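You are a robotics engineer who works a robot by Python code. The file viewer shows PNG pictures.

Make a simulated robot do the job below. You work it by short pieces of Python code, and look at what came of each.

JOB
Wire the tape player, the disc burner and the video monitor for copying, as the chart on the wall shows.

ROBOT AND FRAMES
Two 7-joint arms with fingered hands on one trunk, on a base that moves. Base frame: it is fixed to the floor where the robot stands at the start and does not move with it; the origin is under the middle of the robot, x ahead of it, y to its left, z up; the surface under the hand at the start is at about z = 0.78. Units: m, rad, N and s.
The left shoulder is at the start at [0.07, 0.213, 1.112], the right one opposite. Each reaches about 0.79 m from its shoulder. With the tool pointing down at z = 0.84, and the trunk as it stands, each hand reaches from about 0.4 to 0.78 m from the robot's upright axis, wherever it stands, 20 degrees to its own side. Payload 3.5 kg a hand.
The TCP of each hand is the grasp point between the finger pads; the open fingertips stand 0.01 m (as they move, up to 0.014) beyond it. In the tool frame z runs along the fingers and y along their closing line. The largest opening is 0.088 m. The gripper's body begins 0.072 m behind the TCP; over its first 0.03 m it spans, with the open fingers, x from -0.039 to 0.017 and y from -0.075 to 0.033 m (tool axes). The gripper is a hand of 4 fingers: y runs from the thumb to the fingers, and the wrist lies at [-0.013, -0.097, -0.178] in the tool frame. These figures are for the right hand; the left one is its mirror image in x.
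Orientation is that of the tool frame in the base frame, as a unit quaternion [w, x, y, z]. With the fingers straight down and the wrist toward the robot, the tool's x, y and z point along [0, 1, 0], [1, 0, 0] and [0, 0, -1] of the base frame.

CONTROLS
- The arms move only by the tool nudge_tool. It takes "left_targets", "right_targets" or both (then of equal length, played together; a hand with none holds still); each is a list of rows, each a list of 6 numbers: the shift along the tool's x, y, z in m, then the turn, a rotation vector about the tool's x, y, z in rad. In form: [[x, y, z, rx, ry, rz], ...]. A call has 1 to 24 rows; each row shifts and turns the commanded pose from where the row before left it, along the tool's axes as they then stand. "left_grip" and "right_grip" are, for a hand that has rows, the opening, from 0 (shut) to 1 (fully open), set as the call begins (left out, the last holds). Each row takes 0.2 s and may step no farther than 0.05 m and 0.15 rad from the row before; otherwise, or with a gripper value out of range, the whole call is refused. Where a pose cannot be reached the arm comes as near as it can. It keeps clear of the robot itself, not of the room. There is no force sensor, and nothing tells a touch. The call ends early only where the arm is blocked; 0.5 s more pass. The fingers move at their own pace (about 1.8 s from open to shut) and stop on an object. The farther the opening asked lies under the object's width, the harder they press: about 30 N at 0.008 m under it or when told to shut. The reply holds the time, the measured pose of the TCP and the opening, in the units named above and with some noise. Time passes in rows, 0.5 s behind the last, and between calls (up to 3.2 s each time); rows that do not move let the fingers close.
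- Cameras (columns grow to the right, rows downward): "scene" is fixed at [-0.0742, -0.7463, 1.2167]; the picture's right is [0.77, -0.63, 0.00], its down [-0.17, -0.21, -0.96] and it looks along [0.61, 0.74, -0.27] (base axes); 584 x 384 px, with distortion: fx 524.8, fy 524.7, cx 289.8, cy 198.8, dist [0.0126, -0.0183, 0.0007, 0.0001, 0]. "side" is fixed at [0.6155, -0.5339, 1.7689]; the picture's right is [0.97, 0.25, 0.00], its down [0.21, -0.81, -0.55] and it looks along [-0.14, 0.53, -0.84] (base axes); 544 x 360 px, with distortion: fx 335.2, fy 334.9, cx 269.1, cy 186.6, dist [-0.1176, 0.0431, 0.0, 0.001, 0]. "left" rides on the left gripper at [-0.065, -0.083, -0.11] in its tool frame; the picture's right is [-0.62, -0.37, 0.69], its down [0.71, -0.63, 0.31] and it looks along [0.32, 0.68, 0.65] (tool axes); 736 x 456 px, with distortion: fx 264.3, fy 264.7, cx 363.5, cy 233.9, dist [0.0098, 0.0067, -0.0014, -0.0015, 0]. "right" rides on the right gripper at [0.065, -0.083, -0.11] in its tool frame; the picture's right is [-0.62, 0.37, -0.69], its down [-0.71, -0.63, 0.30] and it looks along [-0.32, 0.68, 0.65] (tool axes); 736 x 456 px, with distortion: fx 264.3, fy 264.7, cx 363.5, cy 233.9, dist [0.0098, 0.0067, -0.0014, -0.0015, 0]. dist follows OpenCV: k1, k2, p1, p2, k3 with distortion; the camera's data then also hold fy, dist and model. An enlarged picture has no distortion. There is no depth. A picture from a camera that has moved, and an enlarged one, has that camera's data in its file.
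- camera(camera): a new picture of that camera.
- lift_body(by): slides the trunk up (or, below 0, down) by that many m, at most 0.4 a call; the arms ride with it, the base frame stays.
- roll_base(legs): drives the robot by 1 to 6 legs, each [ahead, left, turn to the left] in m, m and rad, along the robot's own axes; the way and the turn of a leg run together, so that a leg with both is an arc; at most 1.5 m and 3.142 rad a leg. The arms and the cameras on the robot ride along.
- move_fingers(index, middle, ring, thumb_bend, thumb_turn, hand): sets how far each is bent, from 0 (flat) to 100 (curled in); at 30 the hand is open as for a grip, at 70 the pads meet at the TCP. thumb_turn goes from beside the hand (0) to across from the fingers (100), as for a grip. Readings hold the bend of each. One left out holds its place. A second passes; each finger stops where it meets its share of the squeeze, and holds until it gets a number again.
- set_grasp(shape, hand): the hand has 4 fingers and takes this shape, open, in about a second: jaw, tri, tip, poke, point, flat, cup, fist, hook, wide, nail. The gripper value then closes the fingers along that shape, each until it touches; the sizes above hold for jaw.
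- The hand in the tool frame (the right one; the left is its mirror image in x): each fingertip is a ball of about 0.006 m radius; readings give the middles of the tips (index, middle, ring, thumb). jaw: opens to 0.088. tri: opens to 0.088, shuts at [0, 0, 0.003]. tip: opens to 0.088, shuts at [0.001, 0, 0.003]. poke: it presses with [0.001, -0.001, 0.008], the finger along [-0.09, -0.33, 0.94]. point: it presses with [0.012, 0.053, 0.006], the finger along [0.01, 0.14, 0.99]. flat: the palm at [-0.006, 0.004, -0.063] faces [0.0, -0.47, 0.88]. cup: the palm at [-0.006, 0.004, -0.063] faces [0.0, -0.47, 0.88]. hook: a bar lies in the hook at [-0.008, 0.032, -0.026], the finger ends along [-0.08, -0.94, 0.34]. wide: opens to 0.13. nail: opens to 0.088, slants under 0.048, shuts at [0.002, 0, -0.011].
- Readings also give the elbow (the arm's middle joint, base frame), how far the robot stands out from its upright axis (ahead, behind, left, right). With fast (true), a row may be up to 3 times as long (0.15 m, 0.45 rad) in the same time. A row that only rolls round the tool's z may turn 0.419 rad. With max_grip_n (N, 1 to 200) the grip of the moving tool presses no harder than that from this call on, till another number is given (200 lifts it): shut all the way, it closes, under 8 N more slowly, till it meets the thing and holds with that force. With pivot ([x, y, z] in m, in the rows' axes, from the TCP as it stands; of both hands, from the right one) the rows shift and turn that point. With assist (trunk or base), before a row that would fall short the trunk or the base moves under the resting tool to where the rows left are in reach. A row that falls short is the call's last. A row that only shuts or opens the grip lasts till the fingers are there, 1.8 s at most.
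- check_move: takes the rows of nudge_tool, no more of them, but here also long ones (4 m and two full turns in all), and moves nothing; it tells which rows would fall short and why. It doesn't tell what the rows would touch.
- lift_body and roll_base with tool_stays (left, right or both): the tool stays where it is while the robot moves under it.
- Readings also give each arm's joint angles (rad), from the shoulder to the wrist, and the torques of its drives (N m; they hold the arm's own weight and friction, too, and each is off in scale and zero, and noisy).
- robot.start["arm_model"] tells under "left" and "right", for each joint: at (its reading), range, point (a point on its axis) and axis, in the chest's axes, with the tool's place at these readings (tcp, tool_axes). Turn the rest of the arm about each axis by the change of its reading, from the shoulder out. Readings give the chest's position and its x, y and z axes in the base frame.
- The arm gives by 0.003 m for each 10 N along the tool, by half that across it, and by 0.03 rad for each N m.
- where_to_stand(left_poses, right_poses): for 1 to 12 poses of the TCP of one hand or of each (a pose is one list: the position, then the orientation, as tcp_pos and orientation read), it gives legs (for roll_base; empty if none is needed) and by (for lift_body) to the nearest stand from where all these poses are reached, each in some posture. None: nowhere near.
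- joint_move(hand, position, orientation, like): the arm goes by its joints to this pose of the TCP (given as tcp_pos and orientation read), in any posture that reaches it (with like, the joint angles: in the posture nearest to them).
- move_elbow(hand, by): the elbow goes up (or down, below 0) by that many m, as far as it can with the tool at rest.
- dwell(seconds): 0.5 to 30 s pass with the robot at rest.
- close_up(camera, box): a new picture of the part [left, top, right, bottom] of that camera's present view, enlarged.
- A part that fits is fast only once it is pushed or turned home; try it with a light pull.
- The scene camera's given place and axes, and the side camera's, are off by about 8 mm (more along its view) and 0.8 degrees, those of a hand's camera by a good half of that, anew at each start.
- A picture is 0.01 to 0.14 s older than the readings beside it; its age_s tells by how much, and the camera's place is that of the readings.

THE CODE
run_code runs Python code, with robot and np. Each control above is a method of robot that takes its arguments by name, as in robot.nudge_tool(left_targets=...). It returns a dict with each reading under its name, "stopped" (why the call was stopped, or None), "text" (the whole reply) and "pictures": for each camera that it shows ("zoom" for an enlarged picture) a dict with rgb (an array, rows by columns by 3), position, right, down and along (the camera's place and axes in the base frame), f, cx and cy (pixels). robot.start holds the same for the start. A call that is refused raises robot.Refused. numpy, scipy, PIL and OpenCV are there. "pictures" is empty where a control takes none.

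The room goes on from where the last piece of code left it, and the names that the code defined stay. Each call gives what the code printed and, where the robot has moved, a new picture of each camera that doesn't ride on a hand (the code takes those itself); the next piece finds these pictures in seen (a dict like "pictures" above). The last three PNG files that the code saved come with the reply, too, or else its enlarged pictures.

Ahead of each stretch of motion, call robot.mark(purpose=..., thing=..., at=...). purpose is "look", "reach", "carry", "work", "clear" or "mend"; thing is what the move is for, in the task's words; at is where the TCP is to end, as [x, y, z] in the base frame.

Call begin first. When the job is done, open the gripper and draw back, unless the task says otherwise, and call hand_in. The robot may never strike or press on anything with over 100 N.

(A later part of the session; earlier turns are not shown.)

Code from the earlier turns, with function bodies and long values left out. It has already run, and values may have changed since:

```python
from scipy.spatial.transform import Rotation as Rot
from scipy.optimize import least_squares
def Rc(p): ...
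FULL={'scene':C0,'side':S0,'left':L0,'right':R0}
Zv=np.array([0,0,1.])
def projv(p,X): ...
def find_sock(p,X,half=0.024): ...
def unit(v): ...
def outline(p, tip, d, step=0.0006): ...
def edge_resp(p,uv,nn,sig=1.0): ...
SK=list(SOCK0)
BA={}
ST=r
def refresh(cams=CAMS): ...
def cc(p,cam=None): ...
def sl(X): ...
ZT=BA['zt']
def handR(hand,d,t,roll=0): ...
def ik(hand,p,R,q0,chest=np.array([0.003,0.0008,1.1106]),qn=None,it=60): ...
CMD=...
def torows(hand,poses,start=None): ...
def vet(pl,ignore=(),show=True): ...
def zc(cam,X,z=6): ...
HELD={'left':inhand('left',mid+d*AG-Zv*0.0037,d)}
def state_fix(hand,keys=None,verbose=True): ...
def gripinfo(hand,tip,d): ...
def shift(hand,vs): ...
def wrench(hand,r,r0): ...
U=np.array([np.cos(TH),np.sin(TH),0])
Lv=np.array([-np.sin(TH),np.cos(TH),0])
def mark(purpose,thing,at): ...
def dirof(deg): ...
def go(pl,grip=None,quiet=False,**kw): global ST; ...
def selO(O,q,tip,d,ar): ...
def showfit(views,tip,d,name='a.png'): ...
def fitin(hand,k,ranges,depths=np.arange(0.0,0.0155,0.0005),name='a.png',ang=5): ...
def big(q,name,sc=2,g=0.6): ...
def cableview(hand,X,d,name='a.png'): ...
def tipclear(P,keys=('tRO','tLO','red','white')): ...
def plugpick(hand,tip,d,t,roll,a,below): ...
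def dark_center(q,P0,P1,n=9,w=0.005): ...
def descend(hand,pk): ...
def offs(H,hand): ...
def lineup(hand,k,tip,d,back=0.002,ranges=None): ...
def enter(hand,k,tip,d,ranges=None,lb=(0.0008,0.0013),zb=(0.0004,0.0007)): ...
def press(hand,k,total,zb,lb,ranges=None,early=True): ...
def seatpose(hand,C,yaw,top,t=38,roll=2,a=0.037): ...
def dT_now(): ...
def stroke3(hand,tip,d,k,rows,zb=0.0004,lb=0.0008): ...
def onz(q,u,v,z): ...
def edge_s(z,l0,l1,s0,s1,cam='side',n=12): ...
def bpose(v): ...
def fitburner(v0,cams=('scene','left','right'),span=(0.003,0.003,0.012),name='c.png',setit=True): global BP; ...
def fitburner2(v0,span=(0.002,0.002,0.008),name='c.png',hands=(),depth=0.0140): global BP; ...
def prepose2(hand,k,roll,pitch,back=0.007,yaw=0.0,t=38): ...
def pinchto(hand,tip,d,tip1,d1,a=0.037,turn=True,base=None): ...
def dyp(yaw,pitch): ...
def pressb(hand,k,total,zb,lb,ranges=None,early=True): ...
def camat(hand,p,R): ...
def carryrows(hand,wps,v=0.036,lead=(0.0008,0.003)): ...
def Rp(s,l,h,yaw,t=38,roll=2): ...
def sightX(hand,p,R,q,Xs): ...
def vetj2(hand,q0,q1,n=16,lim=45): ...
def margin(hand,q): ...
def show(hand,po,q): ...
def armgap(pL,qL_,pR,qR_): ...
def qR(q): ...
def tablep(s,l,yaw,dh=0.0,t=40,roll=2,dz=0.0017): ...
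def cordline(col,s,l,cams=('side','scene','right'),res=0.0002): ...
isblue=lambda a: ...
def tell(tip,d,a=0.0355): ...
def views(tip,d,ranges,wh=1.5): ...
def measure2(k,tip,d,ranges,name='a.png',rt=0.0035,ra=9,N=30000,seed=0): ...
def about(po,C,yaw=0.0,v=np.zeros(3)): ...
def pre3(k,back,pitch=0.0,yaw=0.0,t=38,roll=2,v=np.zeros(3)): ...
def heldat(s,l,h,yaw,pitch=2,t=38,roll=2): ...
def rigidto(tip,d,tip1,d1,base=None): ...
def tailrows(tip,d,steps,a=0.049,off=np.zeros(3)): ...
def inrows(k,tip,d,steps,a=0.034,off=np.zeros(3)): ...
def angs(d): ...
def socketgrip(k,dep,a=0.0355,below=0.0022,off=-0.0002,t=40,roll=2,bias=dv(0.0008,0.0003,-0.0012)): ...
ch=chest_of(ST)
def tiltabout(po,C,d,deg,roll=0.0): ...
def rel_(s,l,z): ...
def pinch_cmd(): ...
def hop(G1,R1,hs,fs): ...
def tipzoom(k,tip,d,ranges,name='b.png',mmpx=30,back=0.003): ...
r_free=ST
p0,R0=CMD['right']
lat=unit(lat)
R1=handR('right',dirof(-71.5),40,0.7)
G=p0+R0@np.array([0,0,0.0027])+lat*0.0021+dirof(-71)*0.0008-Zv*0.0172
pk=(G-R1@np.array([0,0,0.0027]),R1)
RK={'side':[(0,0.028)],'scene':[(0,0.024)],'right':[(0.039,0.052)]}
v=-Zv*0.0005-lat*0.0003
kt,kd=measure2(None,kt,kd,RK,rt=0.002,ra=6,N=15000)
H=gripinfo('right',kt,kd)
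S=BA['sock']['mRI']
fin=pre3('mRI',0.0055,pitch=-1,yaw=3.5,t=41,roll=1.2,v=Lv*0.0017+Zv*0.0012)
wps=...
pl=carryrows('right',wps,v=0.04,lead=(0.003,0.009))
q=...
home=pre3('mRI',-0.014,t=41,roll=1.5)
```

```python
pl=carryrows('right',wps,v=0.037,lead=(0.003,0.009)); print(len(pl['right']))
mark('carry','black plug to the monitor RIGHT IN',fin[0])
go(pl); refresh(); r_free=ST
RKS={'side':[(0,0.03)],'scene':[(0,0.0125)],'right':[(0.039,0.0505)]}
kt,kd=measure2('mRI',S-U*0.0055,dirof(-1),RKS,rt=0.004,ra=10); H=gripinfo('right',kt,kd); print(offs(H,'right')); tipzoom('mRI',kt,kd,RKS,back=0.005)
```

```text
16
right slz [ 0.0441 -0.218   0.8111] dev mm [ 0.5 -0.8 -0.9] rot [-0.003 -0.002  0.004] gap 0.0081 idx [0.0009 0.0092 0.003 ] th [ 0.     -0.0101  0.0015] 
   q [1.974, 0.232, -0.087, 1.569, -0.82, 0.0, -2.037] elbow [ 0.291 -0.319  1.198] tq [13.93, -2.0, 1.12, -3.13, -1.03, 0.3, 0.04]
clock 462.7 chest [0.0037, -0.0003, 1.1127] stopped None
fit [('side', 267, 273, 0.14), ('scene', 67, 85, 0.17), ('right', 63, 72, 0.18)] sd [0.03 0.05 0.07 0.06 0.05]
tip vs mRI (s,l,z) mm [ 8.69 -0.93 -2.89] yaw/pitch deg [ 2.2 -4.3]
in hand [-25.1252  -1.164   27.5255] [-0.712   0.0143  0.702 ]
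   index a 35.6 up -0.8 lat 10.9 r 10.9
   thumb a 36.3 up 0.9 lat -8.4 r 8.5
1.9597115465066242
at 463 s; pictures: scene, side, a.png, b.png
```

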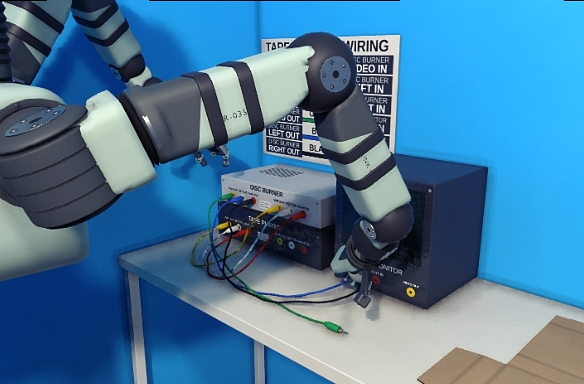

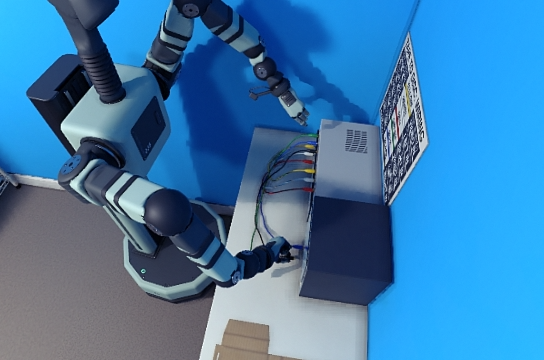

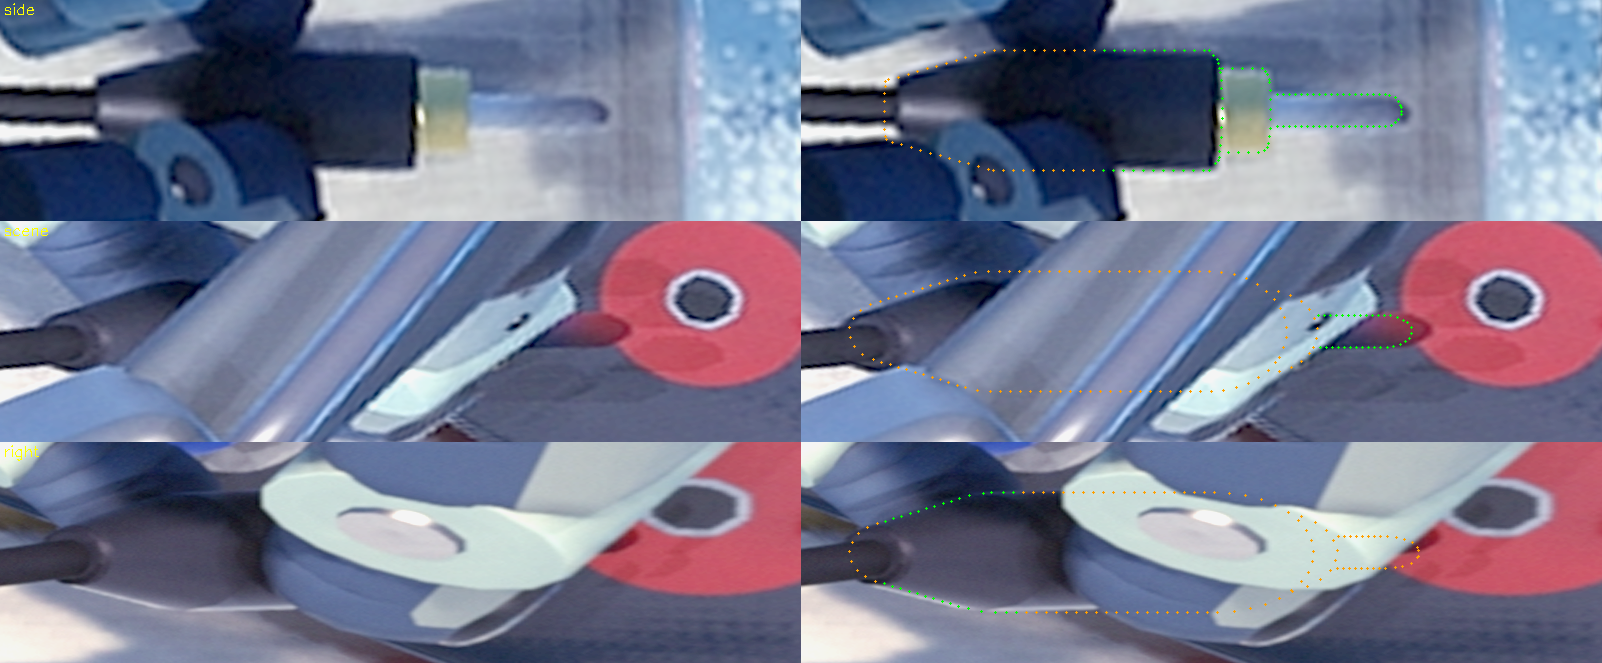

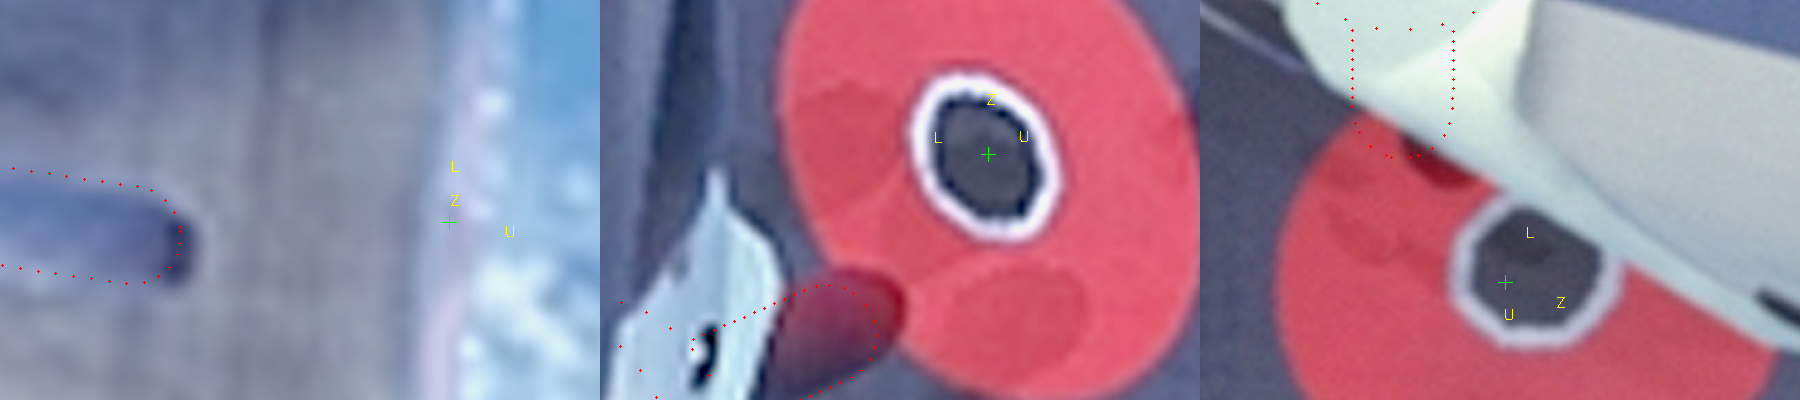

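```python
v=U*0.0066+Lv*0.0022+Zv*0.0029
mark('work','black plug into the monitor RIGHT IN',CMD['right'][0]+v+U*0.016)
go(shift('right',[v*0.6,v])); refresh()
kt,kd=measure2('mRI',kt+v,kd,RKS,rt=0.003,ra=8); H=gripinfo('right',kt,kd); print(offs(H,'right')); tipzoom('mRI',kt,kd,RKS,back=0.003)
```

```text
right slz [ 0.0379 -0.2138  0.8139] dev mm [ 0.9  1.2 -1. ] rot [-0.002 -0.002  0.002] gap 0.0081 idx [0.0009 0.0092 0.003 ] th [ 0.     -0.0101  0.0015] 
   q [1.972, 0.223, -0.077, 1.545, -0.81, -0.009, -2.012] elbow [ 0.291 -0.317  1.201] tq [14.47, -1.67, 0.95, -3.21, -1.11, 0.25, 0.03]
clock 463.5 chest [0.0039, -0.0003, 1.1127] stopped None
fit [('side', 267, 273, 0.12), ('scene', 74, 87, 0.17), ('right', 63, 72, 0.1)] sd [0.03 0.05 0.07 0.06 0.05]
tip vs mRI (s,l,z) mm [1.37 1.66 0.86] yaw/pitch deg [ 0.7 -2.6]
in hand [-25.9499  -2.4597  26.3403] [-0.7321 -0.0117  0.6811]
   index a 35.7 up -1.2 lat 11.2 r 11.3
   thumb a 35.8 up 0.5 lat -8.1 r 8.1
1.607088230409219
at 464 s; pictures: scene, side, a.png, b.png
```

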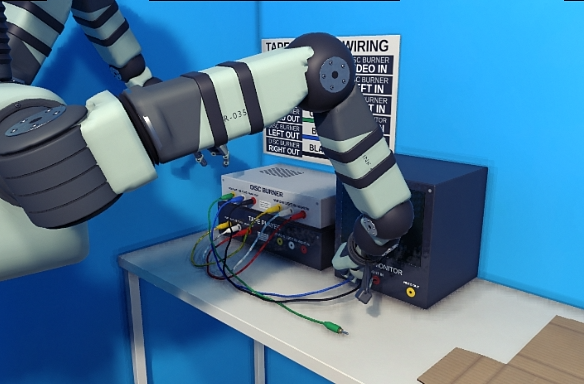

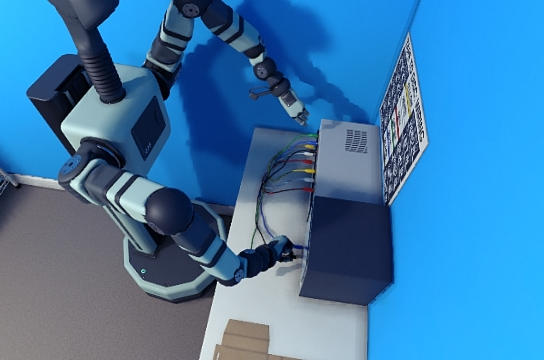

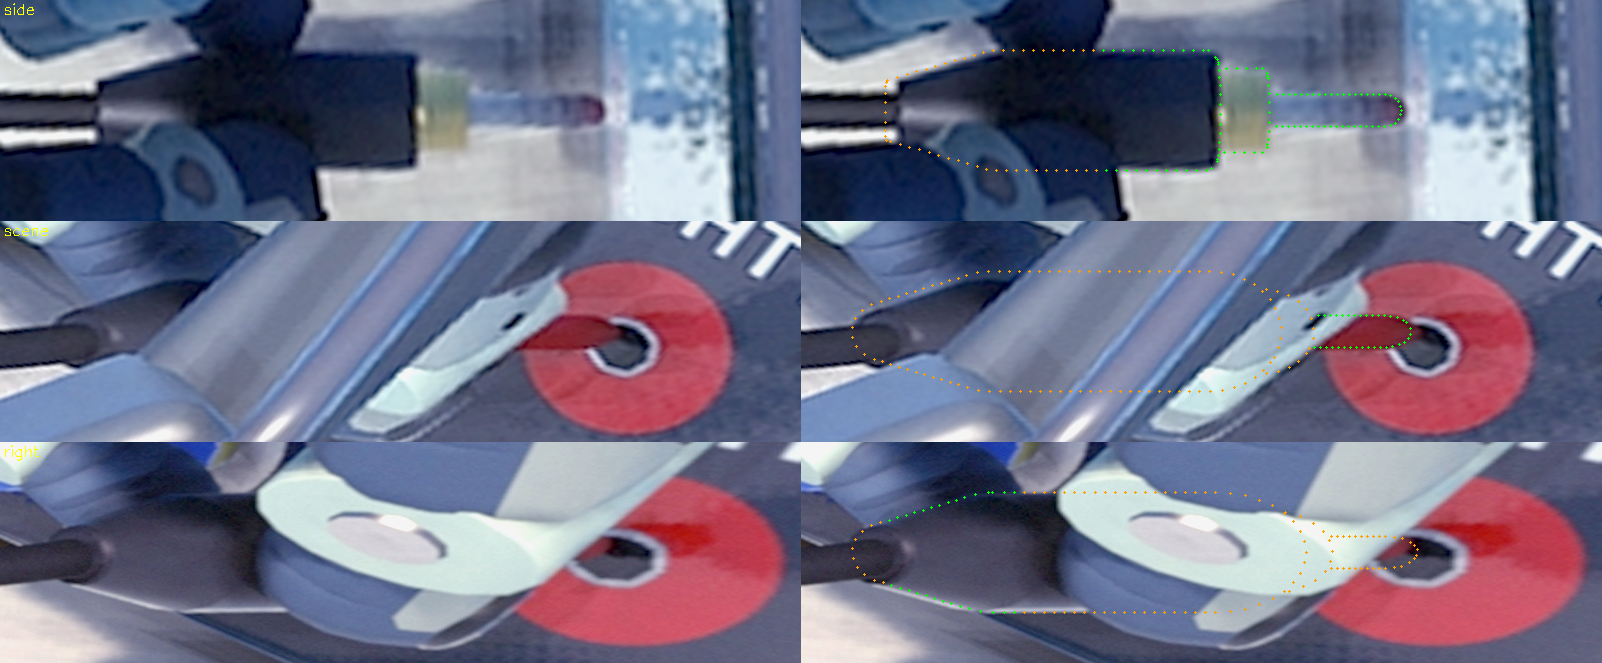

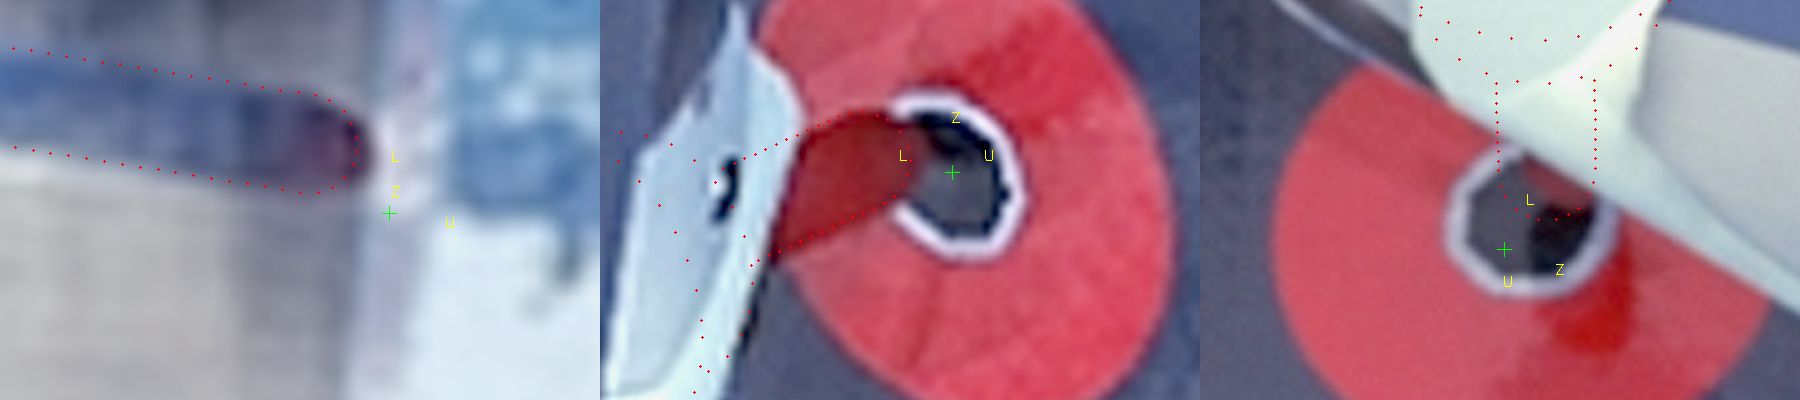

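```python
fx,ob,n=state_fix('right')
```

```text
state fix right ['tVI', 'tLI', 'tRI'] [ 0.9 -0.6 -1.3 -1.5  0.4 -1. ] res [ 0.2 -0.5 -0.1  0.  -0.4  0.6]
at 464 s; pictures: 8231_zoom.png, 8232_zoom.png, 8233_zoom.png
```

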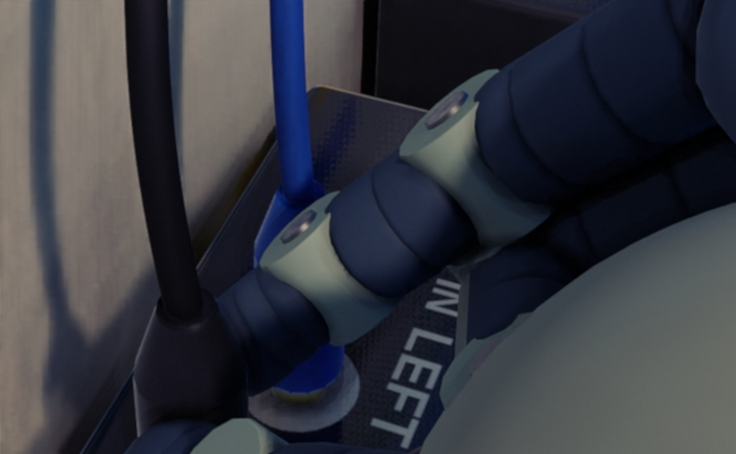

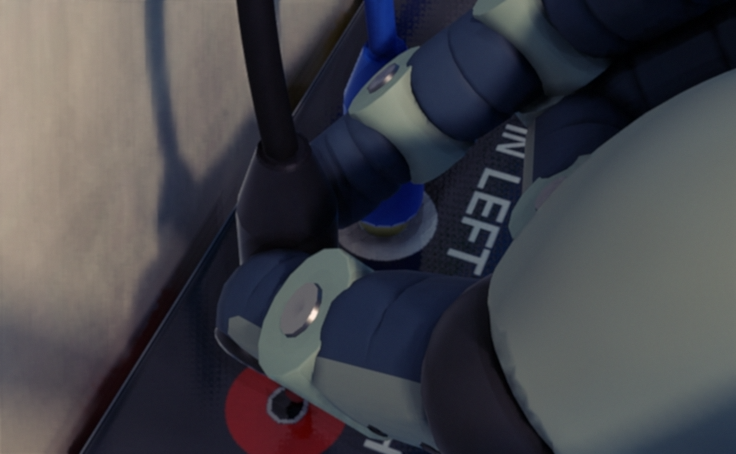

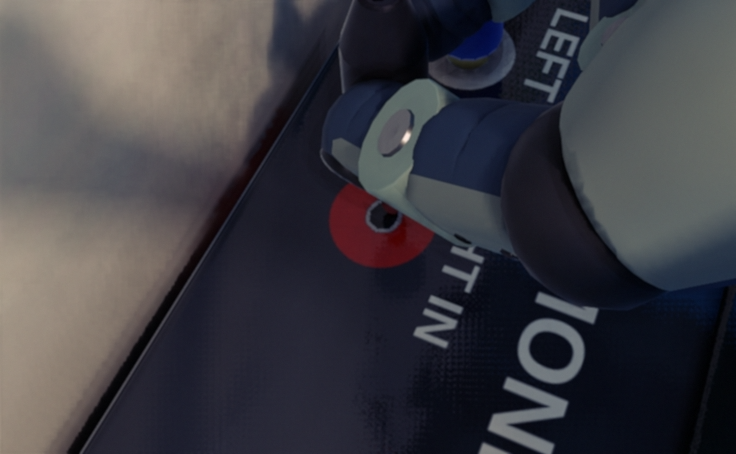

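```python
NEAR=[]
def arc_sock(q,X,r=0.0086,span=0.002):
    th=np.linspace(0,2*np.pi,120,endpoint=False); E=np.cos(th)[:,None]*Lv+np.sin(th)[:,None]*Zv; T_=-np.sin(th)[:,None]*Lv+np.cos(th)[:,None]*Zv
    tg=projv(q,X+E*r+T_*0.0002)-projv(q,X+E*r); nn=np.c_[tg[:,1],-tg[:,0]]; nn/=np.linalg.norm(nn,axis=1,keepdims=True); best=np.zeros(2)
    for sp_,st,sg in ((span,0.0001,2.0),(0.0002,0.00003,1.5)):
        g=np.arange(-sp_,sp_+1e-9,st); G=np.stack(np.meshgrid(g,g),-1).reshape(-1,2)+best
        e=np.sqrt(edge_resp(q,projv(q,X+(G[:,:1]*Lv+G[:,1:]*Zv)[:,None]+E*r),nn[None],sg)); sc=e.mean(1); i=sc.argmax(); best=G[i]
    return projv(q,X+best[0]*Lv+best[1]*Zv),best*1000,(e[i]>1.3).mean()
def state_fix(hand,keys=None,verbose=True):
    f=cc(FULL[hand],hand); ob=[]
    for k in keys or SK:
        X=BA['sock'][k]; dist=(X-f['position'])@f['along']
        if dist<0.04 or np.linalg.norm(X-f['position'])>0.45: continue
        q=zc(hand,X,min(6,max(1.5,dist*24)))
        if q is None: continue
        dd=find_sock(q,X,0.014)
        if dd['ok']: ob.append((q,k,dd['uv']))
        elif k in NEAR and hand=='right':
            uv,off,fr=arc_sock(q,X)
            if verbose: print(k,'arc',off.round(2),fr)
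            if fr>0.42: ob.append((q,k,uv))
    def app(q,n):
        q=dict(q); R=Rot.from_rotvec(n[3:]).as_matrix()@Rc(q); q['position']=q['position']+n[:3]; q['right'],q['down'],q['along']=R.T; return q
    def res(n): return np.concatenate([(projv(app(q,n),BA['sock'][k])-uv)/(1.0 if (k[0]=='m' or not NEAR) else 3.0) for q,k,uv in ob]+[n/np.array([.0008]*3+[.002]*3)])
    n=least_squares(res,np.zeros(6),x_scale=1e-3,loss='soft_l1').x
    if verbose: print('state fix',hand,[k for q,k,uv in ob],(n*1000).round(1),'res',res(n)[:-6].round(1))
    return (lambda q:app(q,n)),ob,n
NEAR[:]=['mRI']; state_fix('right')
kt,kd=measure2('mRI',kt,kd,RKS,rt=0.0015,ra=4,N=10000); H=gripinfo('right',kt,kd); print(offs(H,'right')); tipzoom('mRI',kt,kd,RKS,back=0.003)
```

```text
mRI arc [2.19 1.55] 0.6
state fix right ['tVI', 'tLI', 'tRI', 'mRI'] [ 0.4 -1.8 -1.5 -0.6  0.6 -1.3] res [ 0.  -0.1 -0.   0.1  0.   0.2 -0.2  0.1]
fit [('side', 269, 274, 0.11), ('scene', 73, 88, 0.15), ('right', 64, 71, 0.11)] sd [0.03 0.05 0.07 0.07 0.05]
tip vs mRI (s,l,z) mm [1.27 1.71 0.69] yaw/pitch deg [ 0.8 -2.2]
in hand [-26.4714  -1.3842  26.8664] [-0.7369 -0.0102  0.6759]
   index a 36.4 up -0.9 lat 10.2 r 10.3
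   thumb a 36.6 up 0.8 lat -9.1 r 9.1
1.906578934773865
at 464 s; pictures: a.png, b.png
```

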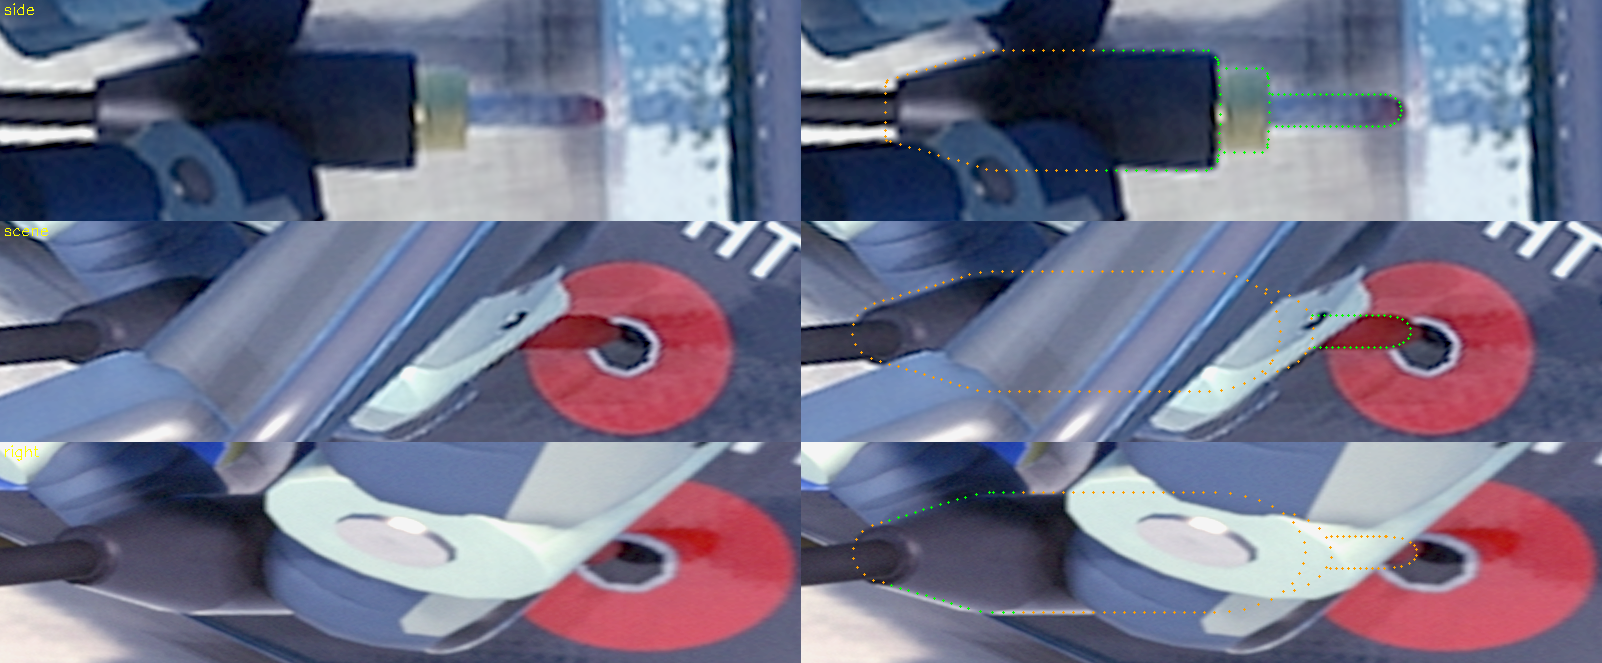

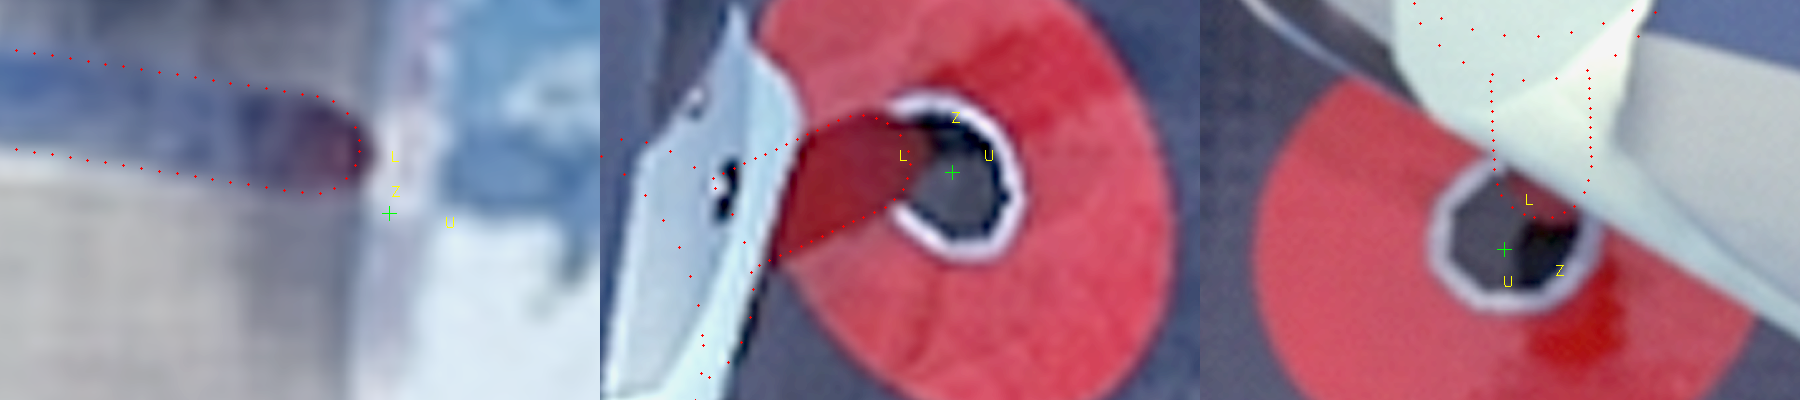

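```python
c=-Lv*0.0016-Zv*0.0011
go(shift('right',[c,c+U*0.0012,c+U*0.0028+Lv*0.0002-Zv*0.0005,c+U*0.0036+Lv*0.0004-Zv*0.0011])); print(wrench('right',ST,r_free)); refresh()
RKE={'side':[(0.008,0.03)],'scene':[(0.004,0.011)],'right':[(0.039,0.0505)]}
kt,kd=fitin('right','mRI',RKE,ang=7); H=gripinfo('right',kt,kd); print(offs(H,'right')); tipzoom('mRI',kt,kd,RKS,back=0.003)
```

```text
right slz [ 0.0347 -0.2156  0.8137] dev mm [1.3 0.5 1. ] rot [-0.002 -0.002  0.002] gap 0.0082 idx [0.0009 0.0092 0.003 ] th [ 0.     -0.0101  0.0015] 
   q [1.963, 0.225, -0.073, 1.524, -0.81, -0.017, -2.005] elbow [ 0.29  -0.319  1.195] tq [15.15, -1.26, 1.16, -3.6, -1.02, 0.29, 0.03]
clock 464.6 chest [0.0039, -0.0004, 1.1127] stopped None
[-1.   1.3 -2. ]
mRI depth 6.4 mm yaw -2.8 pitch 0.8 score 2.98
in hand [-29.9404  -2.2279  29.0213] [-0.7684 -0.0746  0.6356]
   index a 41.1 up 0.4 lat 8.4 r 8.4
   thumb a 39.9 up 2.1 lat -10.9 r 11.1
3.2710185100076306
at 465 s; pictures: scene, side, a.png, b.png
```

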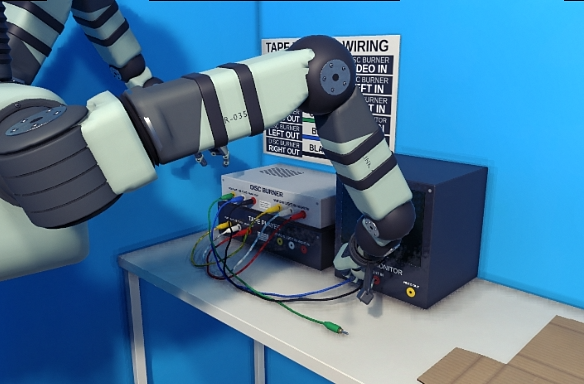

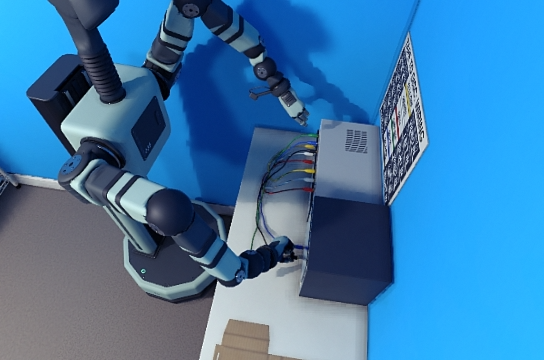

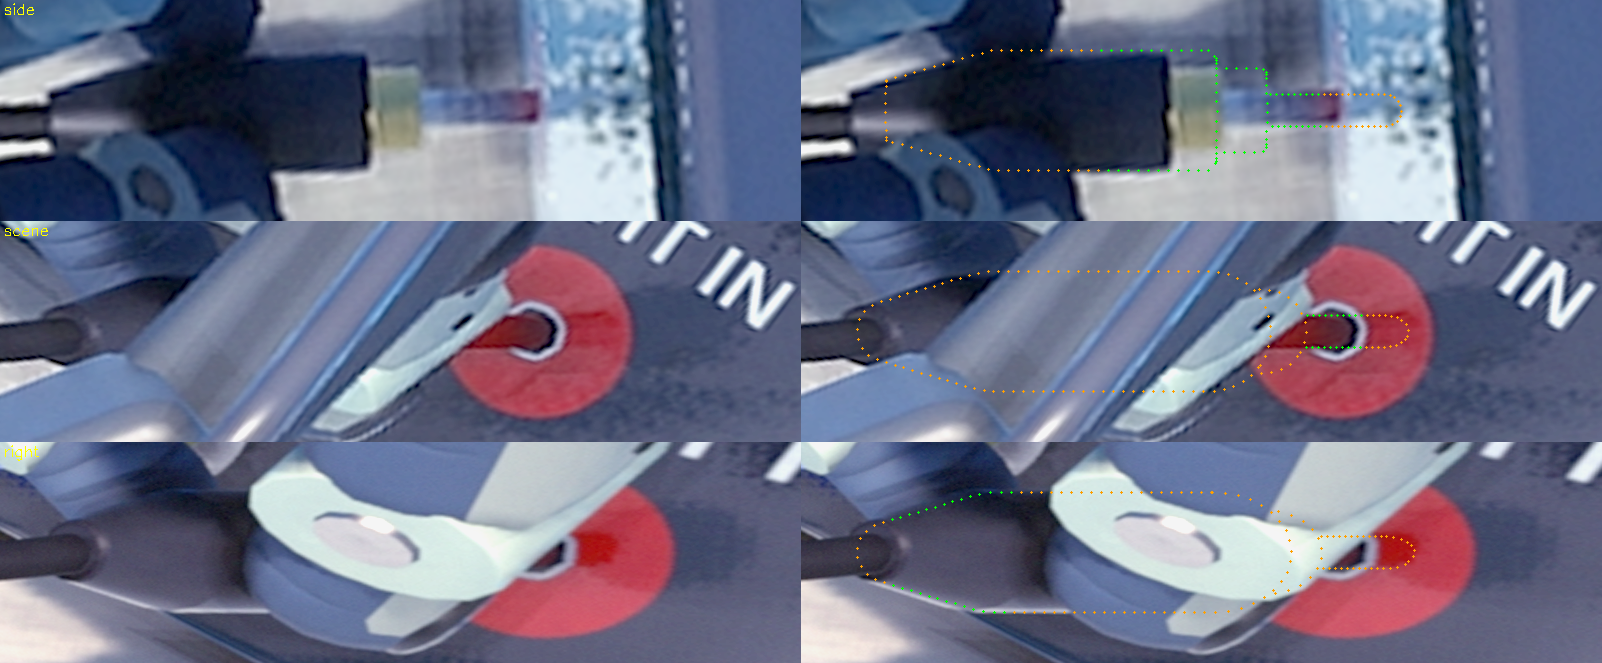

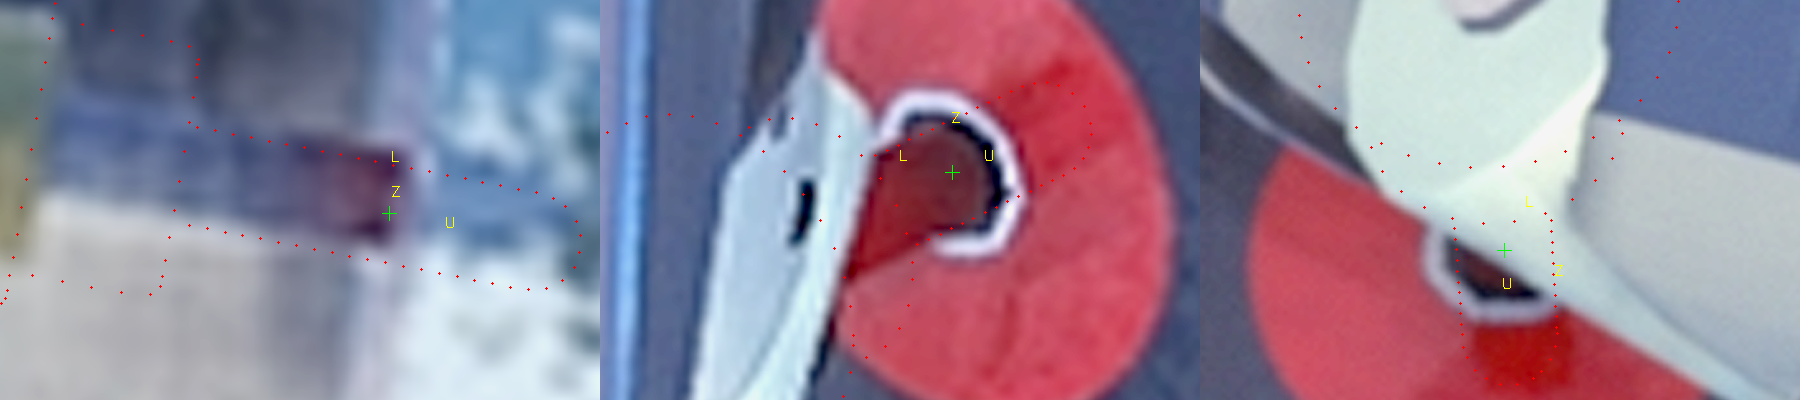

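```python
RKF={'side':[(0.004,0.03)],'right':[(0.039,0.0505)]}
kt,kd=fitin('right','mRI',RKF,ang=7,depths=np.arange(0.0005,0.0035,0.0005)); H=gripinfo('right',kt,kd); print(offs(H,'right'))
t2,d2=measure2('mRI',kt,kd,RKE,rt=0.001,ra=4,N=8000,name='b.png'); gripinfo('right',t2,d2)
```

```text
mRI depth 1.8 mm yaw -1.5 pitch -1.2 score 2.57
in hand [-26.3886  -1.8415  26.1308] [-0.7472 -0.052   0.6626]
   index a 36.3 up -0.8 lat 9.2 r 9.2
   thumb a 35.6 up 0.9 lat -10.1 r 10.2
2.0399837121006654
fit [('side', 110, 162, 0.24), ('scene', 48, 51, 0.14), ('right', 52, 68, 0.11)] sd [0.07 0.19 0.15 0.21 0.13]
tip vs mRI (s,l,z) mm [-1.55 -2.75  1.56] yaw/pitch deg [-6.5  1.2]
in hand [-27.135   -4.5744  24.7521] [-0.7668 -0.1394  0.6266]
   index a 37.0 up -0.9 lat 8.7 r 8.7
   thumb a 34.6 up 0.8 lat -10.5 r 10.5
at 465 s; pictures: a.png, b.png
```

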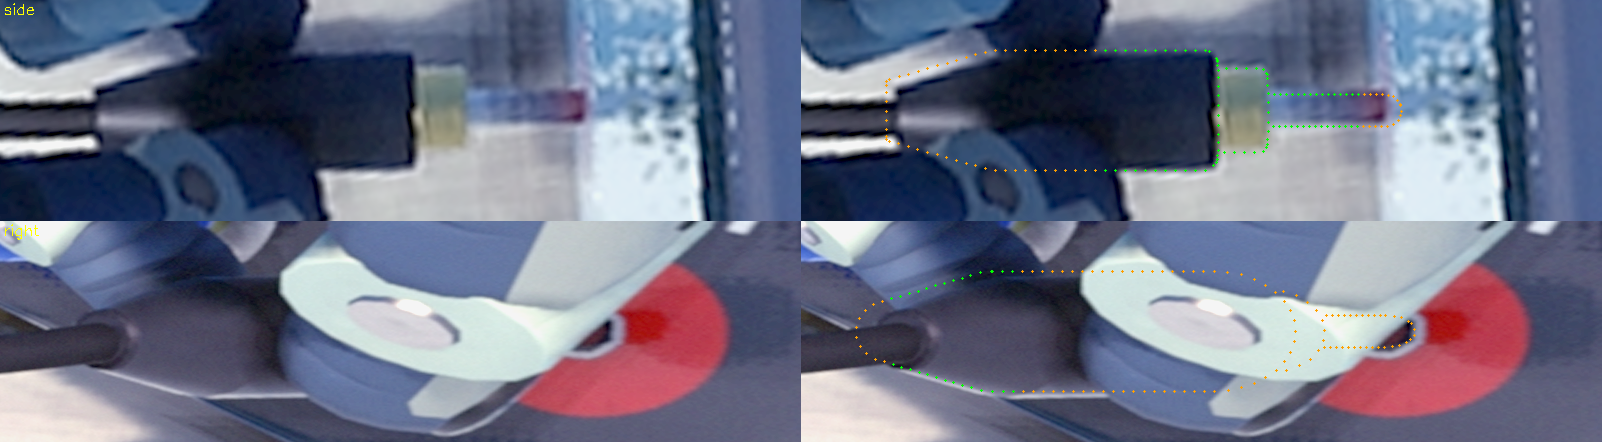

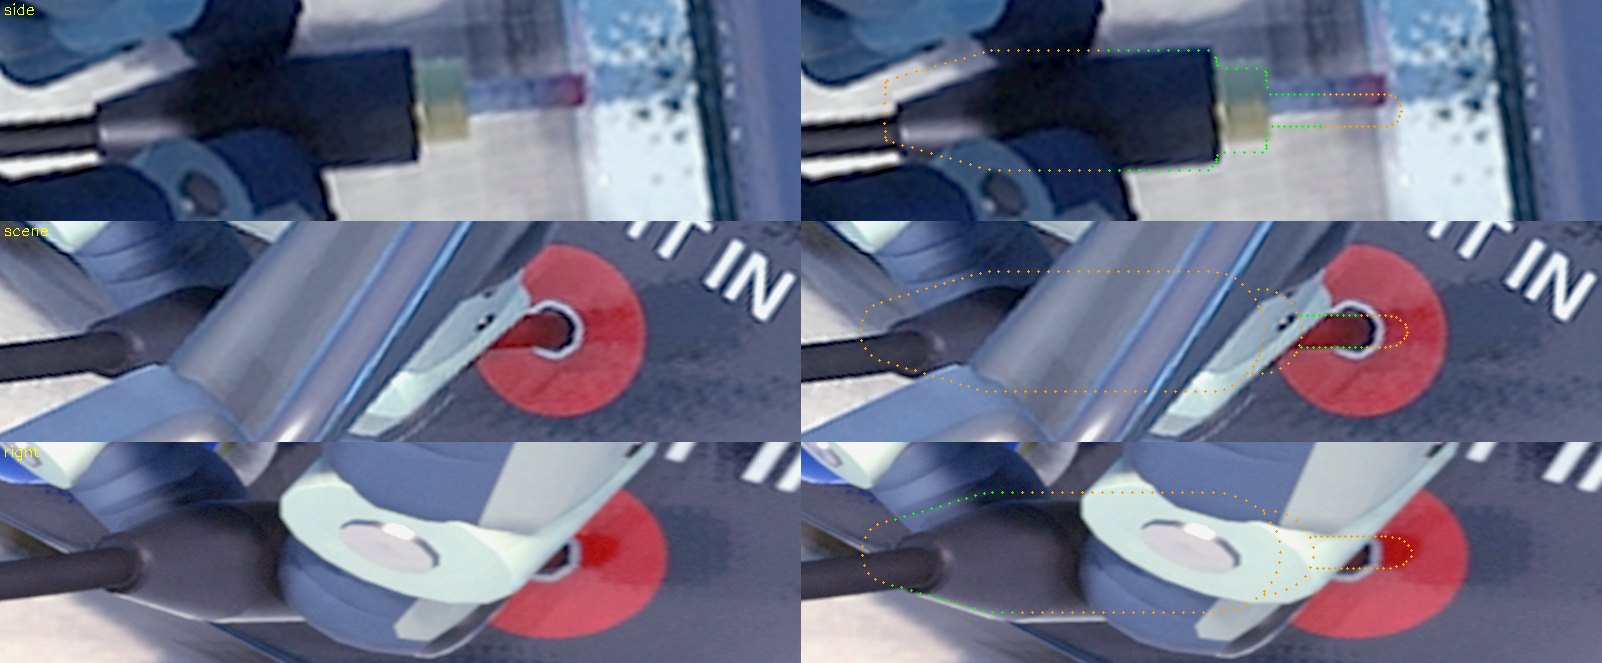

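```python
def fitin2(k,ranges,d0,d1,off=Lv*0.0004,ang=7,name='a.png'):
    keep=BA['sock'][k].copy(); V=[]; X=keep-U*0.02; S=keep+off
    for cam,ar in ranges.items():
        if cam=='right':
            fx,ob,n=state_fix(cam,verbose=False); f=cc(FULL[cam],cam); dist=(X-f['position'])@f['along']; q=fx(zc(cam,X,min(6,max(1.5,dist*24))))
        else: q=zc(cam,X)
        q=dict(q); q['rgb']=((q['rgb']/255.)**0.5*255).astype(np.uint8)
        for kk in [kk for kk in q if str(kk).startswith(('g','_'))]: q.pop(kk)
        V.append((q,ar,1))
    t0=S+U*(d0+d1)/2; Os=[]
    for q,ar,w in V:
        O=outline(q,t0,U,0.0006); Os.append(O[selO(O,q,t0,U,ar)])
    best=(0.01,0,0)
    for dg,ag,sig in [(np.arange(d0,d1+1e-6,0.0004),np.arange(-ang,ang+.1,0.7),1.5),(None,np.arange(-1,1.1,0.25),1.0)]:
        if dg is None: dg=best[0]+np.arange(-0.0005,0.00051,0.0001)
        G=np.stack(np.meshgrid(dg,best[1]+ag,best[2]+ag,indexing='ij'),-1).reshape(-1,3)
        D=U+np.radians(G[:,1:2])*Lv+np.radians(G[:,2:])*Zv; D/=np.linalg.norm(D,axis=1,keepdims=True); Tp=S+D*G[:,:1]; sc=0
        for (q,ar,w),O in zip(V,Os):
            P=Tp[:,None]-O[None,:,:1]*D[:,None]+O[None,:,1:4]; vis=(O[None,:,0]>G[:,:1]+0.0005)
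            e=np.sqrt(edge_resp(q,projv(q,P),O[None,:,6:8],sig if q['cam'] in('scene','side') else 2.0)); sc=sc+(e*vis).sum(1)/np.maximum(vis.sum(1),1)
        i=sc.argmax(); best=G[i]
    print(k,'depth %.1f mm yaw %.1f pitch %.1f score %.2f'%(best[0]*1000,best[1],best[2],sc[i]/len(V)))
    showfit(V,Tp[i],D[i],name); return Tp[i],D[i]
RK2={'side':[(0.006,0.031),(0.043,0.050)],'right':[(0.034,0.0505)]}
kt,kd=fitin2('mRI',RK2,0.0005,0.0035); H=gripinfo('right',kt,kd); print(offs(H,'right'))
```

```text
mRI depth 1.9 mm yaw -0.0 pitch -0.4 score 2.67
in hand [-26.4974  -1.3996  26.1767] [-0.7575 -0.0271  0.6523]
   index a 36.2 up -0.3 lat 9.6 r 9.6
   thumb a 35.9 up 1.4 lat -9.7 r 9.8
2.546305261406461
at 465 s; pictures: a.png
```

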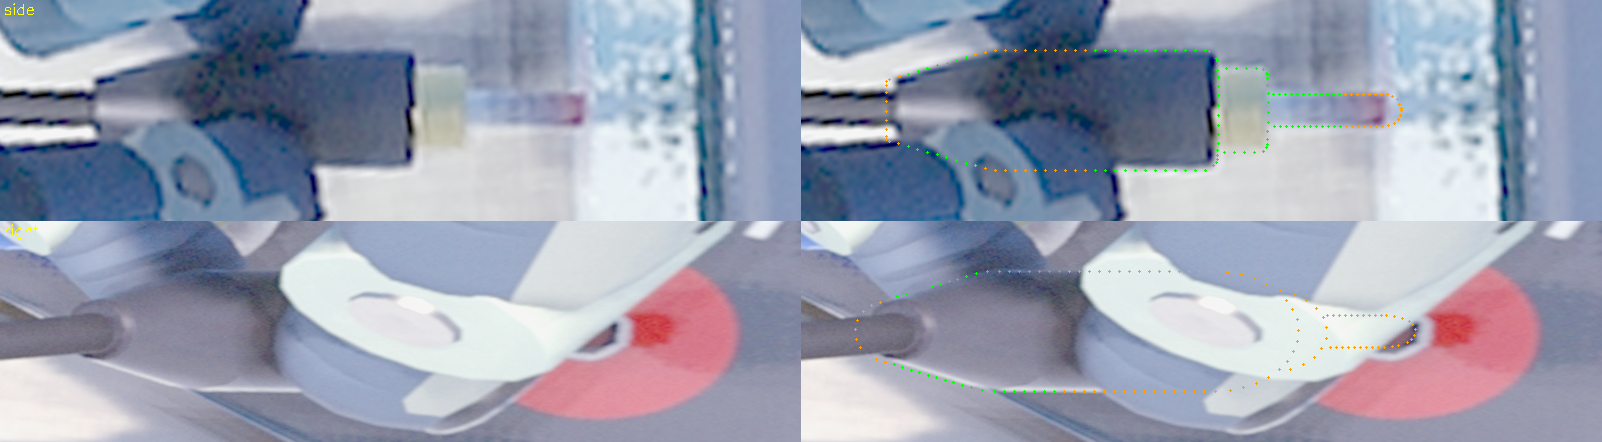

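```python
rows=[(0.0002,0.0,0.0005),(0.0028,0.0001,0.0014),(0.0065,0.0002,0.0021),(0.0088,0.0002,0.0024),(0.0072,0.0003,0.0022)]
go(shift('right',[U*a+Lv*b+Zv*c for a,b,c in rows]),grip={'right':0},max_grip_n=17); print(wrench('right',ST,r_free)); refresh()
RK3={'side':[(0.0135,0.029),(0.043,0.050)],'right':[(0.034,0.0505)]}
kt,kd=fitin2('mRI',RK3,0.002,0.0085,off=Lv*0.0003,ang=9); H=gripinfo('right',kt,kd); print(offs(H,'right'))
```

```text
right slz [ 0.0279 -0.2159  0.8148] dev mm [ 1.7 -0.  -0.1] rot [-0.003 -0.     0.004] gap 0.0069 idx [0.0003 0.008  0.0029] th [ 0.0015 -0.0092  0.0022] 
   q [1.957, 0.222, -0.066, 1.487, -0.803, -0.038, -1.981] elbow [ 0.293 -0.317  1.193] tq [16.15, -1.62, 1.15, -4.19, -0.99, 0.82, -0.11]
clock 465.7 chest [0.0032, -0.0004, 1.1127] stopped None
[ 1.7  1.4 -2. ]
mRI depth 7.7 mm yaw -0.4 pitch -2.7 score 2.95
in hand [-24.3243  -1.4694  27.5859] [-0.7333 -0.0325  0.6792]
   index a 35.1 up 1.4 lat 8.3 r 8.4
   thumb a 35.9 up 1.1 lat -8.9 r 9.0
3.70728900086963
at 466 s; pictures: scene, side, a.png
```

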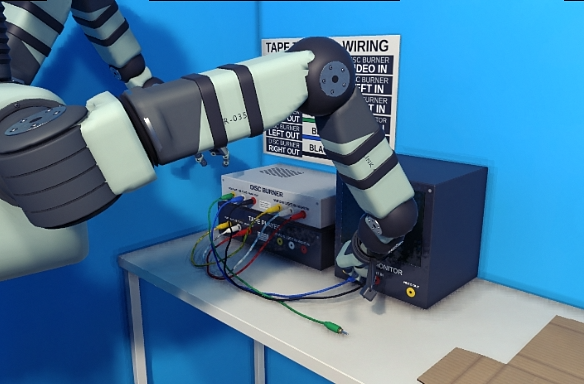

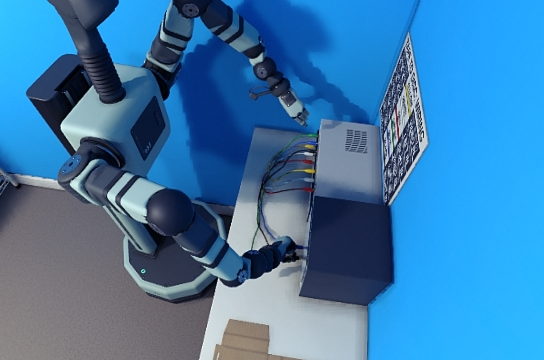

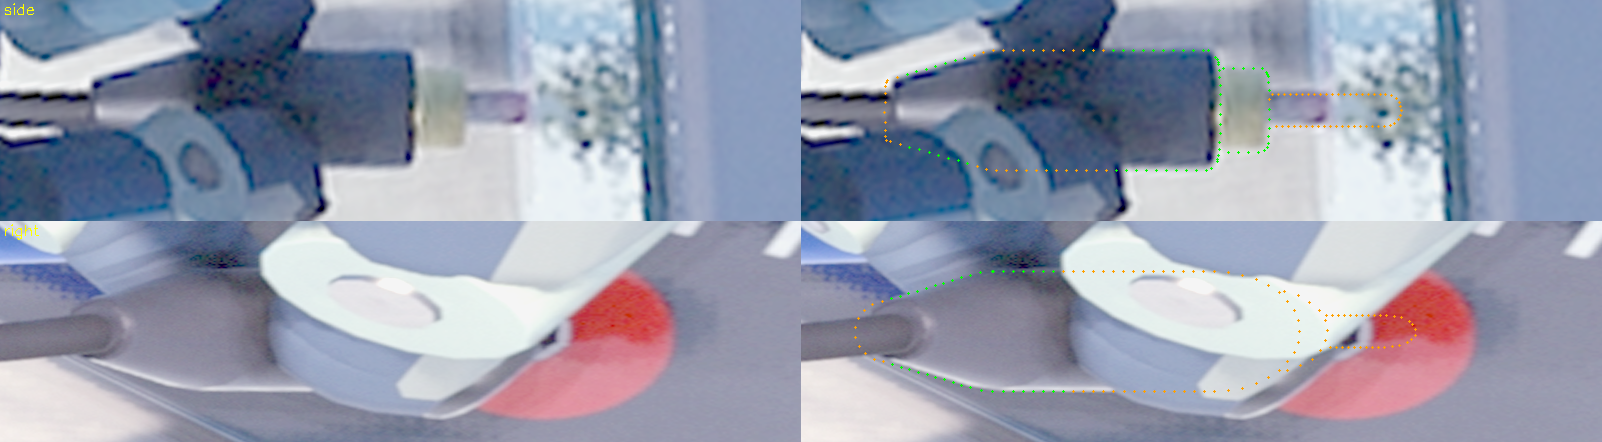

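```python
v=-U*0.0012-Zv*0.0071-Lv*0.0003
mark('work','black plug in the monitor RIGHT IN (firmer hold)',CMD['right'][0]+v)
go(shift('right',[-U*0.0004-Zv*0.0005,v*0.6,v]),grip={'right':0.175}); refresh()
RK4={'side':[(0.0135,0.050)],'right':[(0.034,0.0505)]}
kt,kd=fitin2('mRI',RK4,0.006,0.0085,off=Lv*0.0003,ang=8); H=gripinfo('right',kt,kd); print(offs(H,'right'))
```

```text
right slz [ 0.028  -0.2162  0.8079] dev mm [0.6 0.  0.1] rot [-0.002 -0.002  0.002] gap 0.0156 idx [0.0014 0.0128 0.0033] th [ 0.0016 -0.0137  0.0028] 
   q [1.932, 0.223, -0.065, 1.473, -0.806, -0.03, -1.988] elbow [ 0.291 -0.316  1.188] tq [14.95, -1.85, 1.14, -2.93, -1.06, 0.25, 0.04]
clock 467.4 chest [0.0039, -0.0004, 1.1127] stopped None
mRI depth 7.3 mm yaw -0.3 pitch -0.0 score 3.12
in hand [-27.9573  -2.664   20.672 ] [-0.7619 -0.0301  0.647 ]
   index a 34.1 up -5.8 lat 14.4 r 15.6
   thumb a 33.8 up -5.5 lat -12.1 r 13.3
-2.3395870507574266
at 467 s; pictures: scene, side, a.png
```

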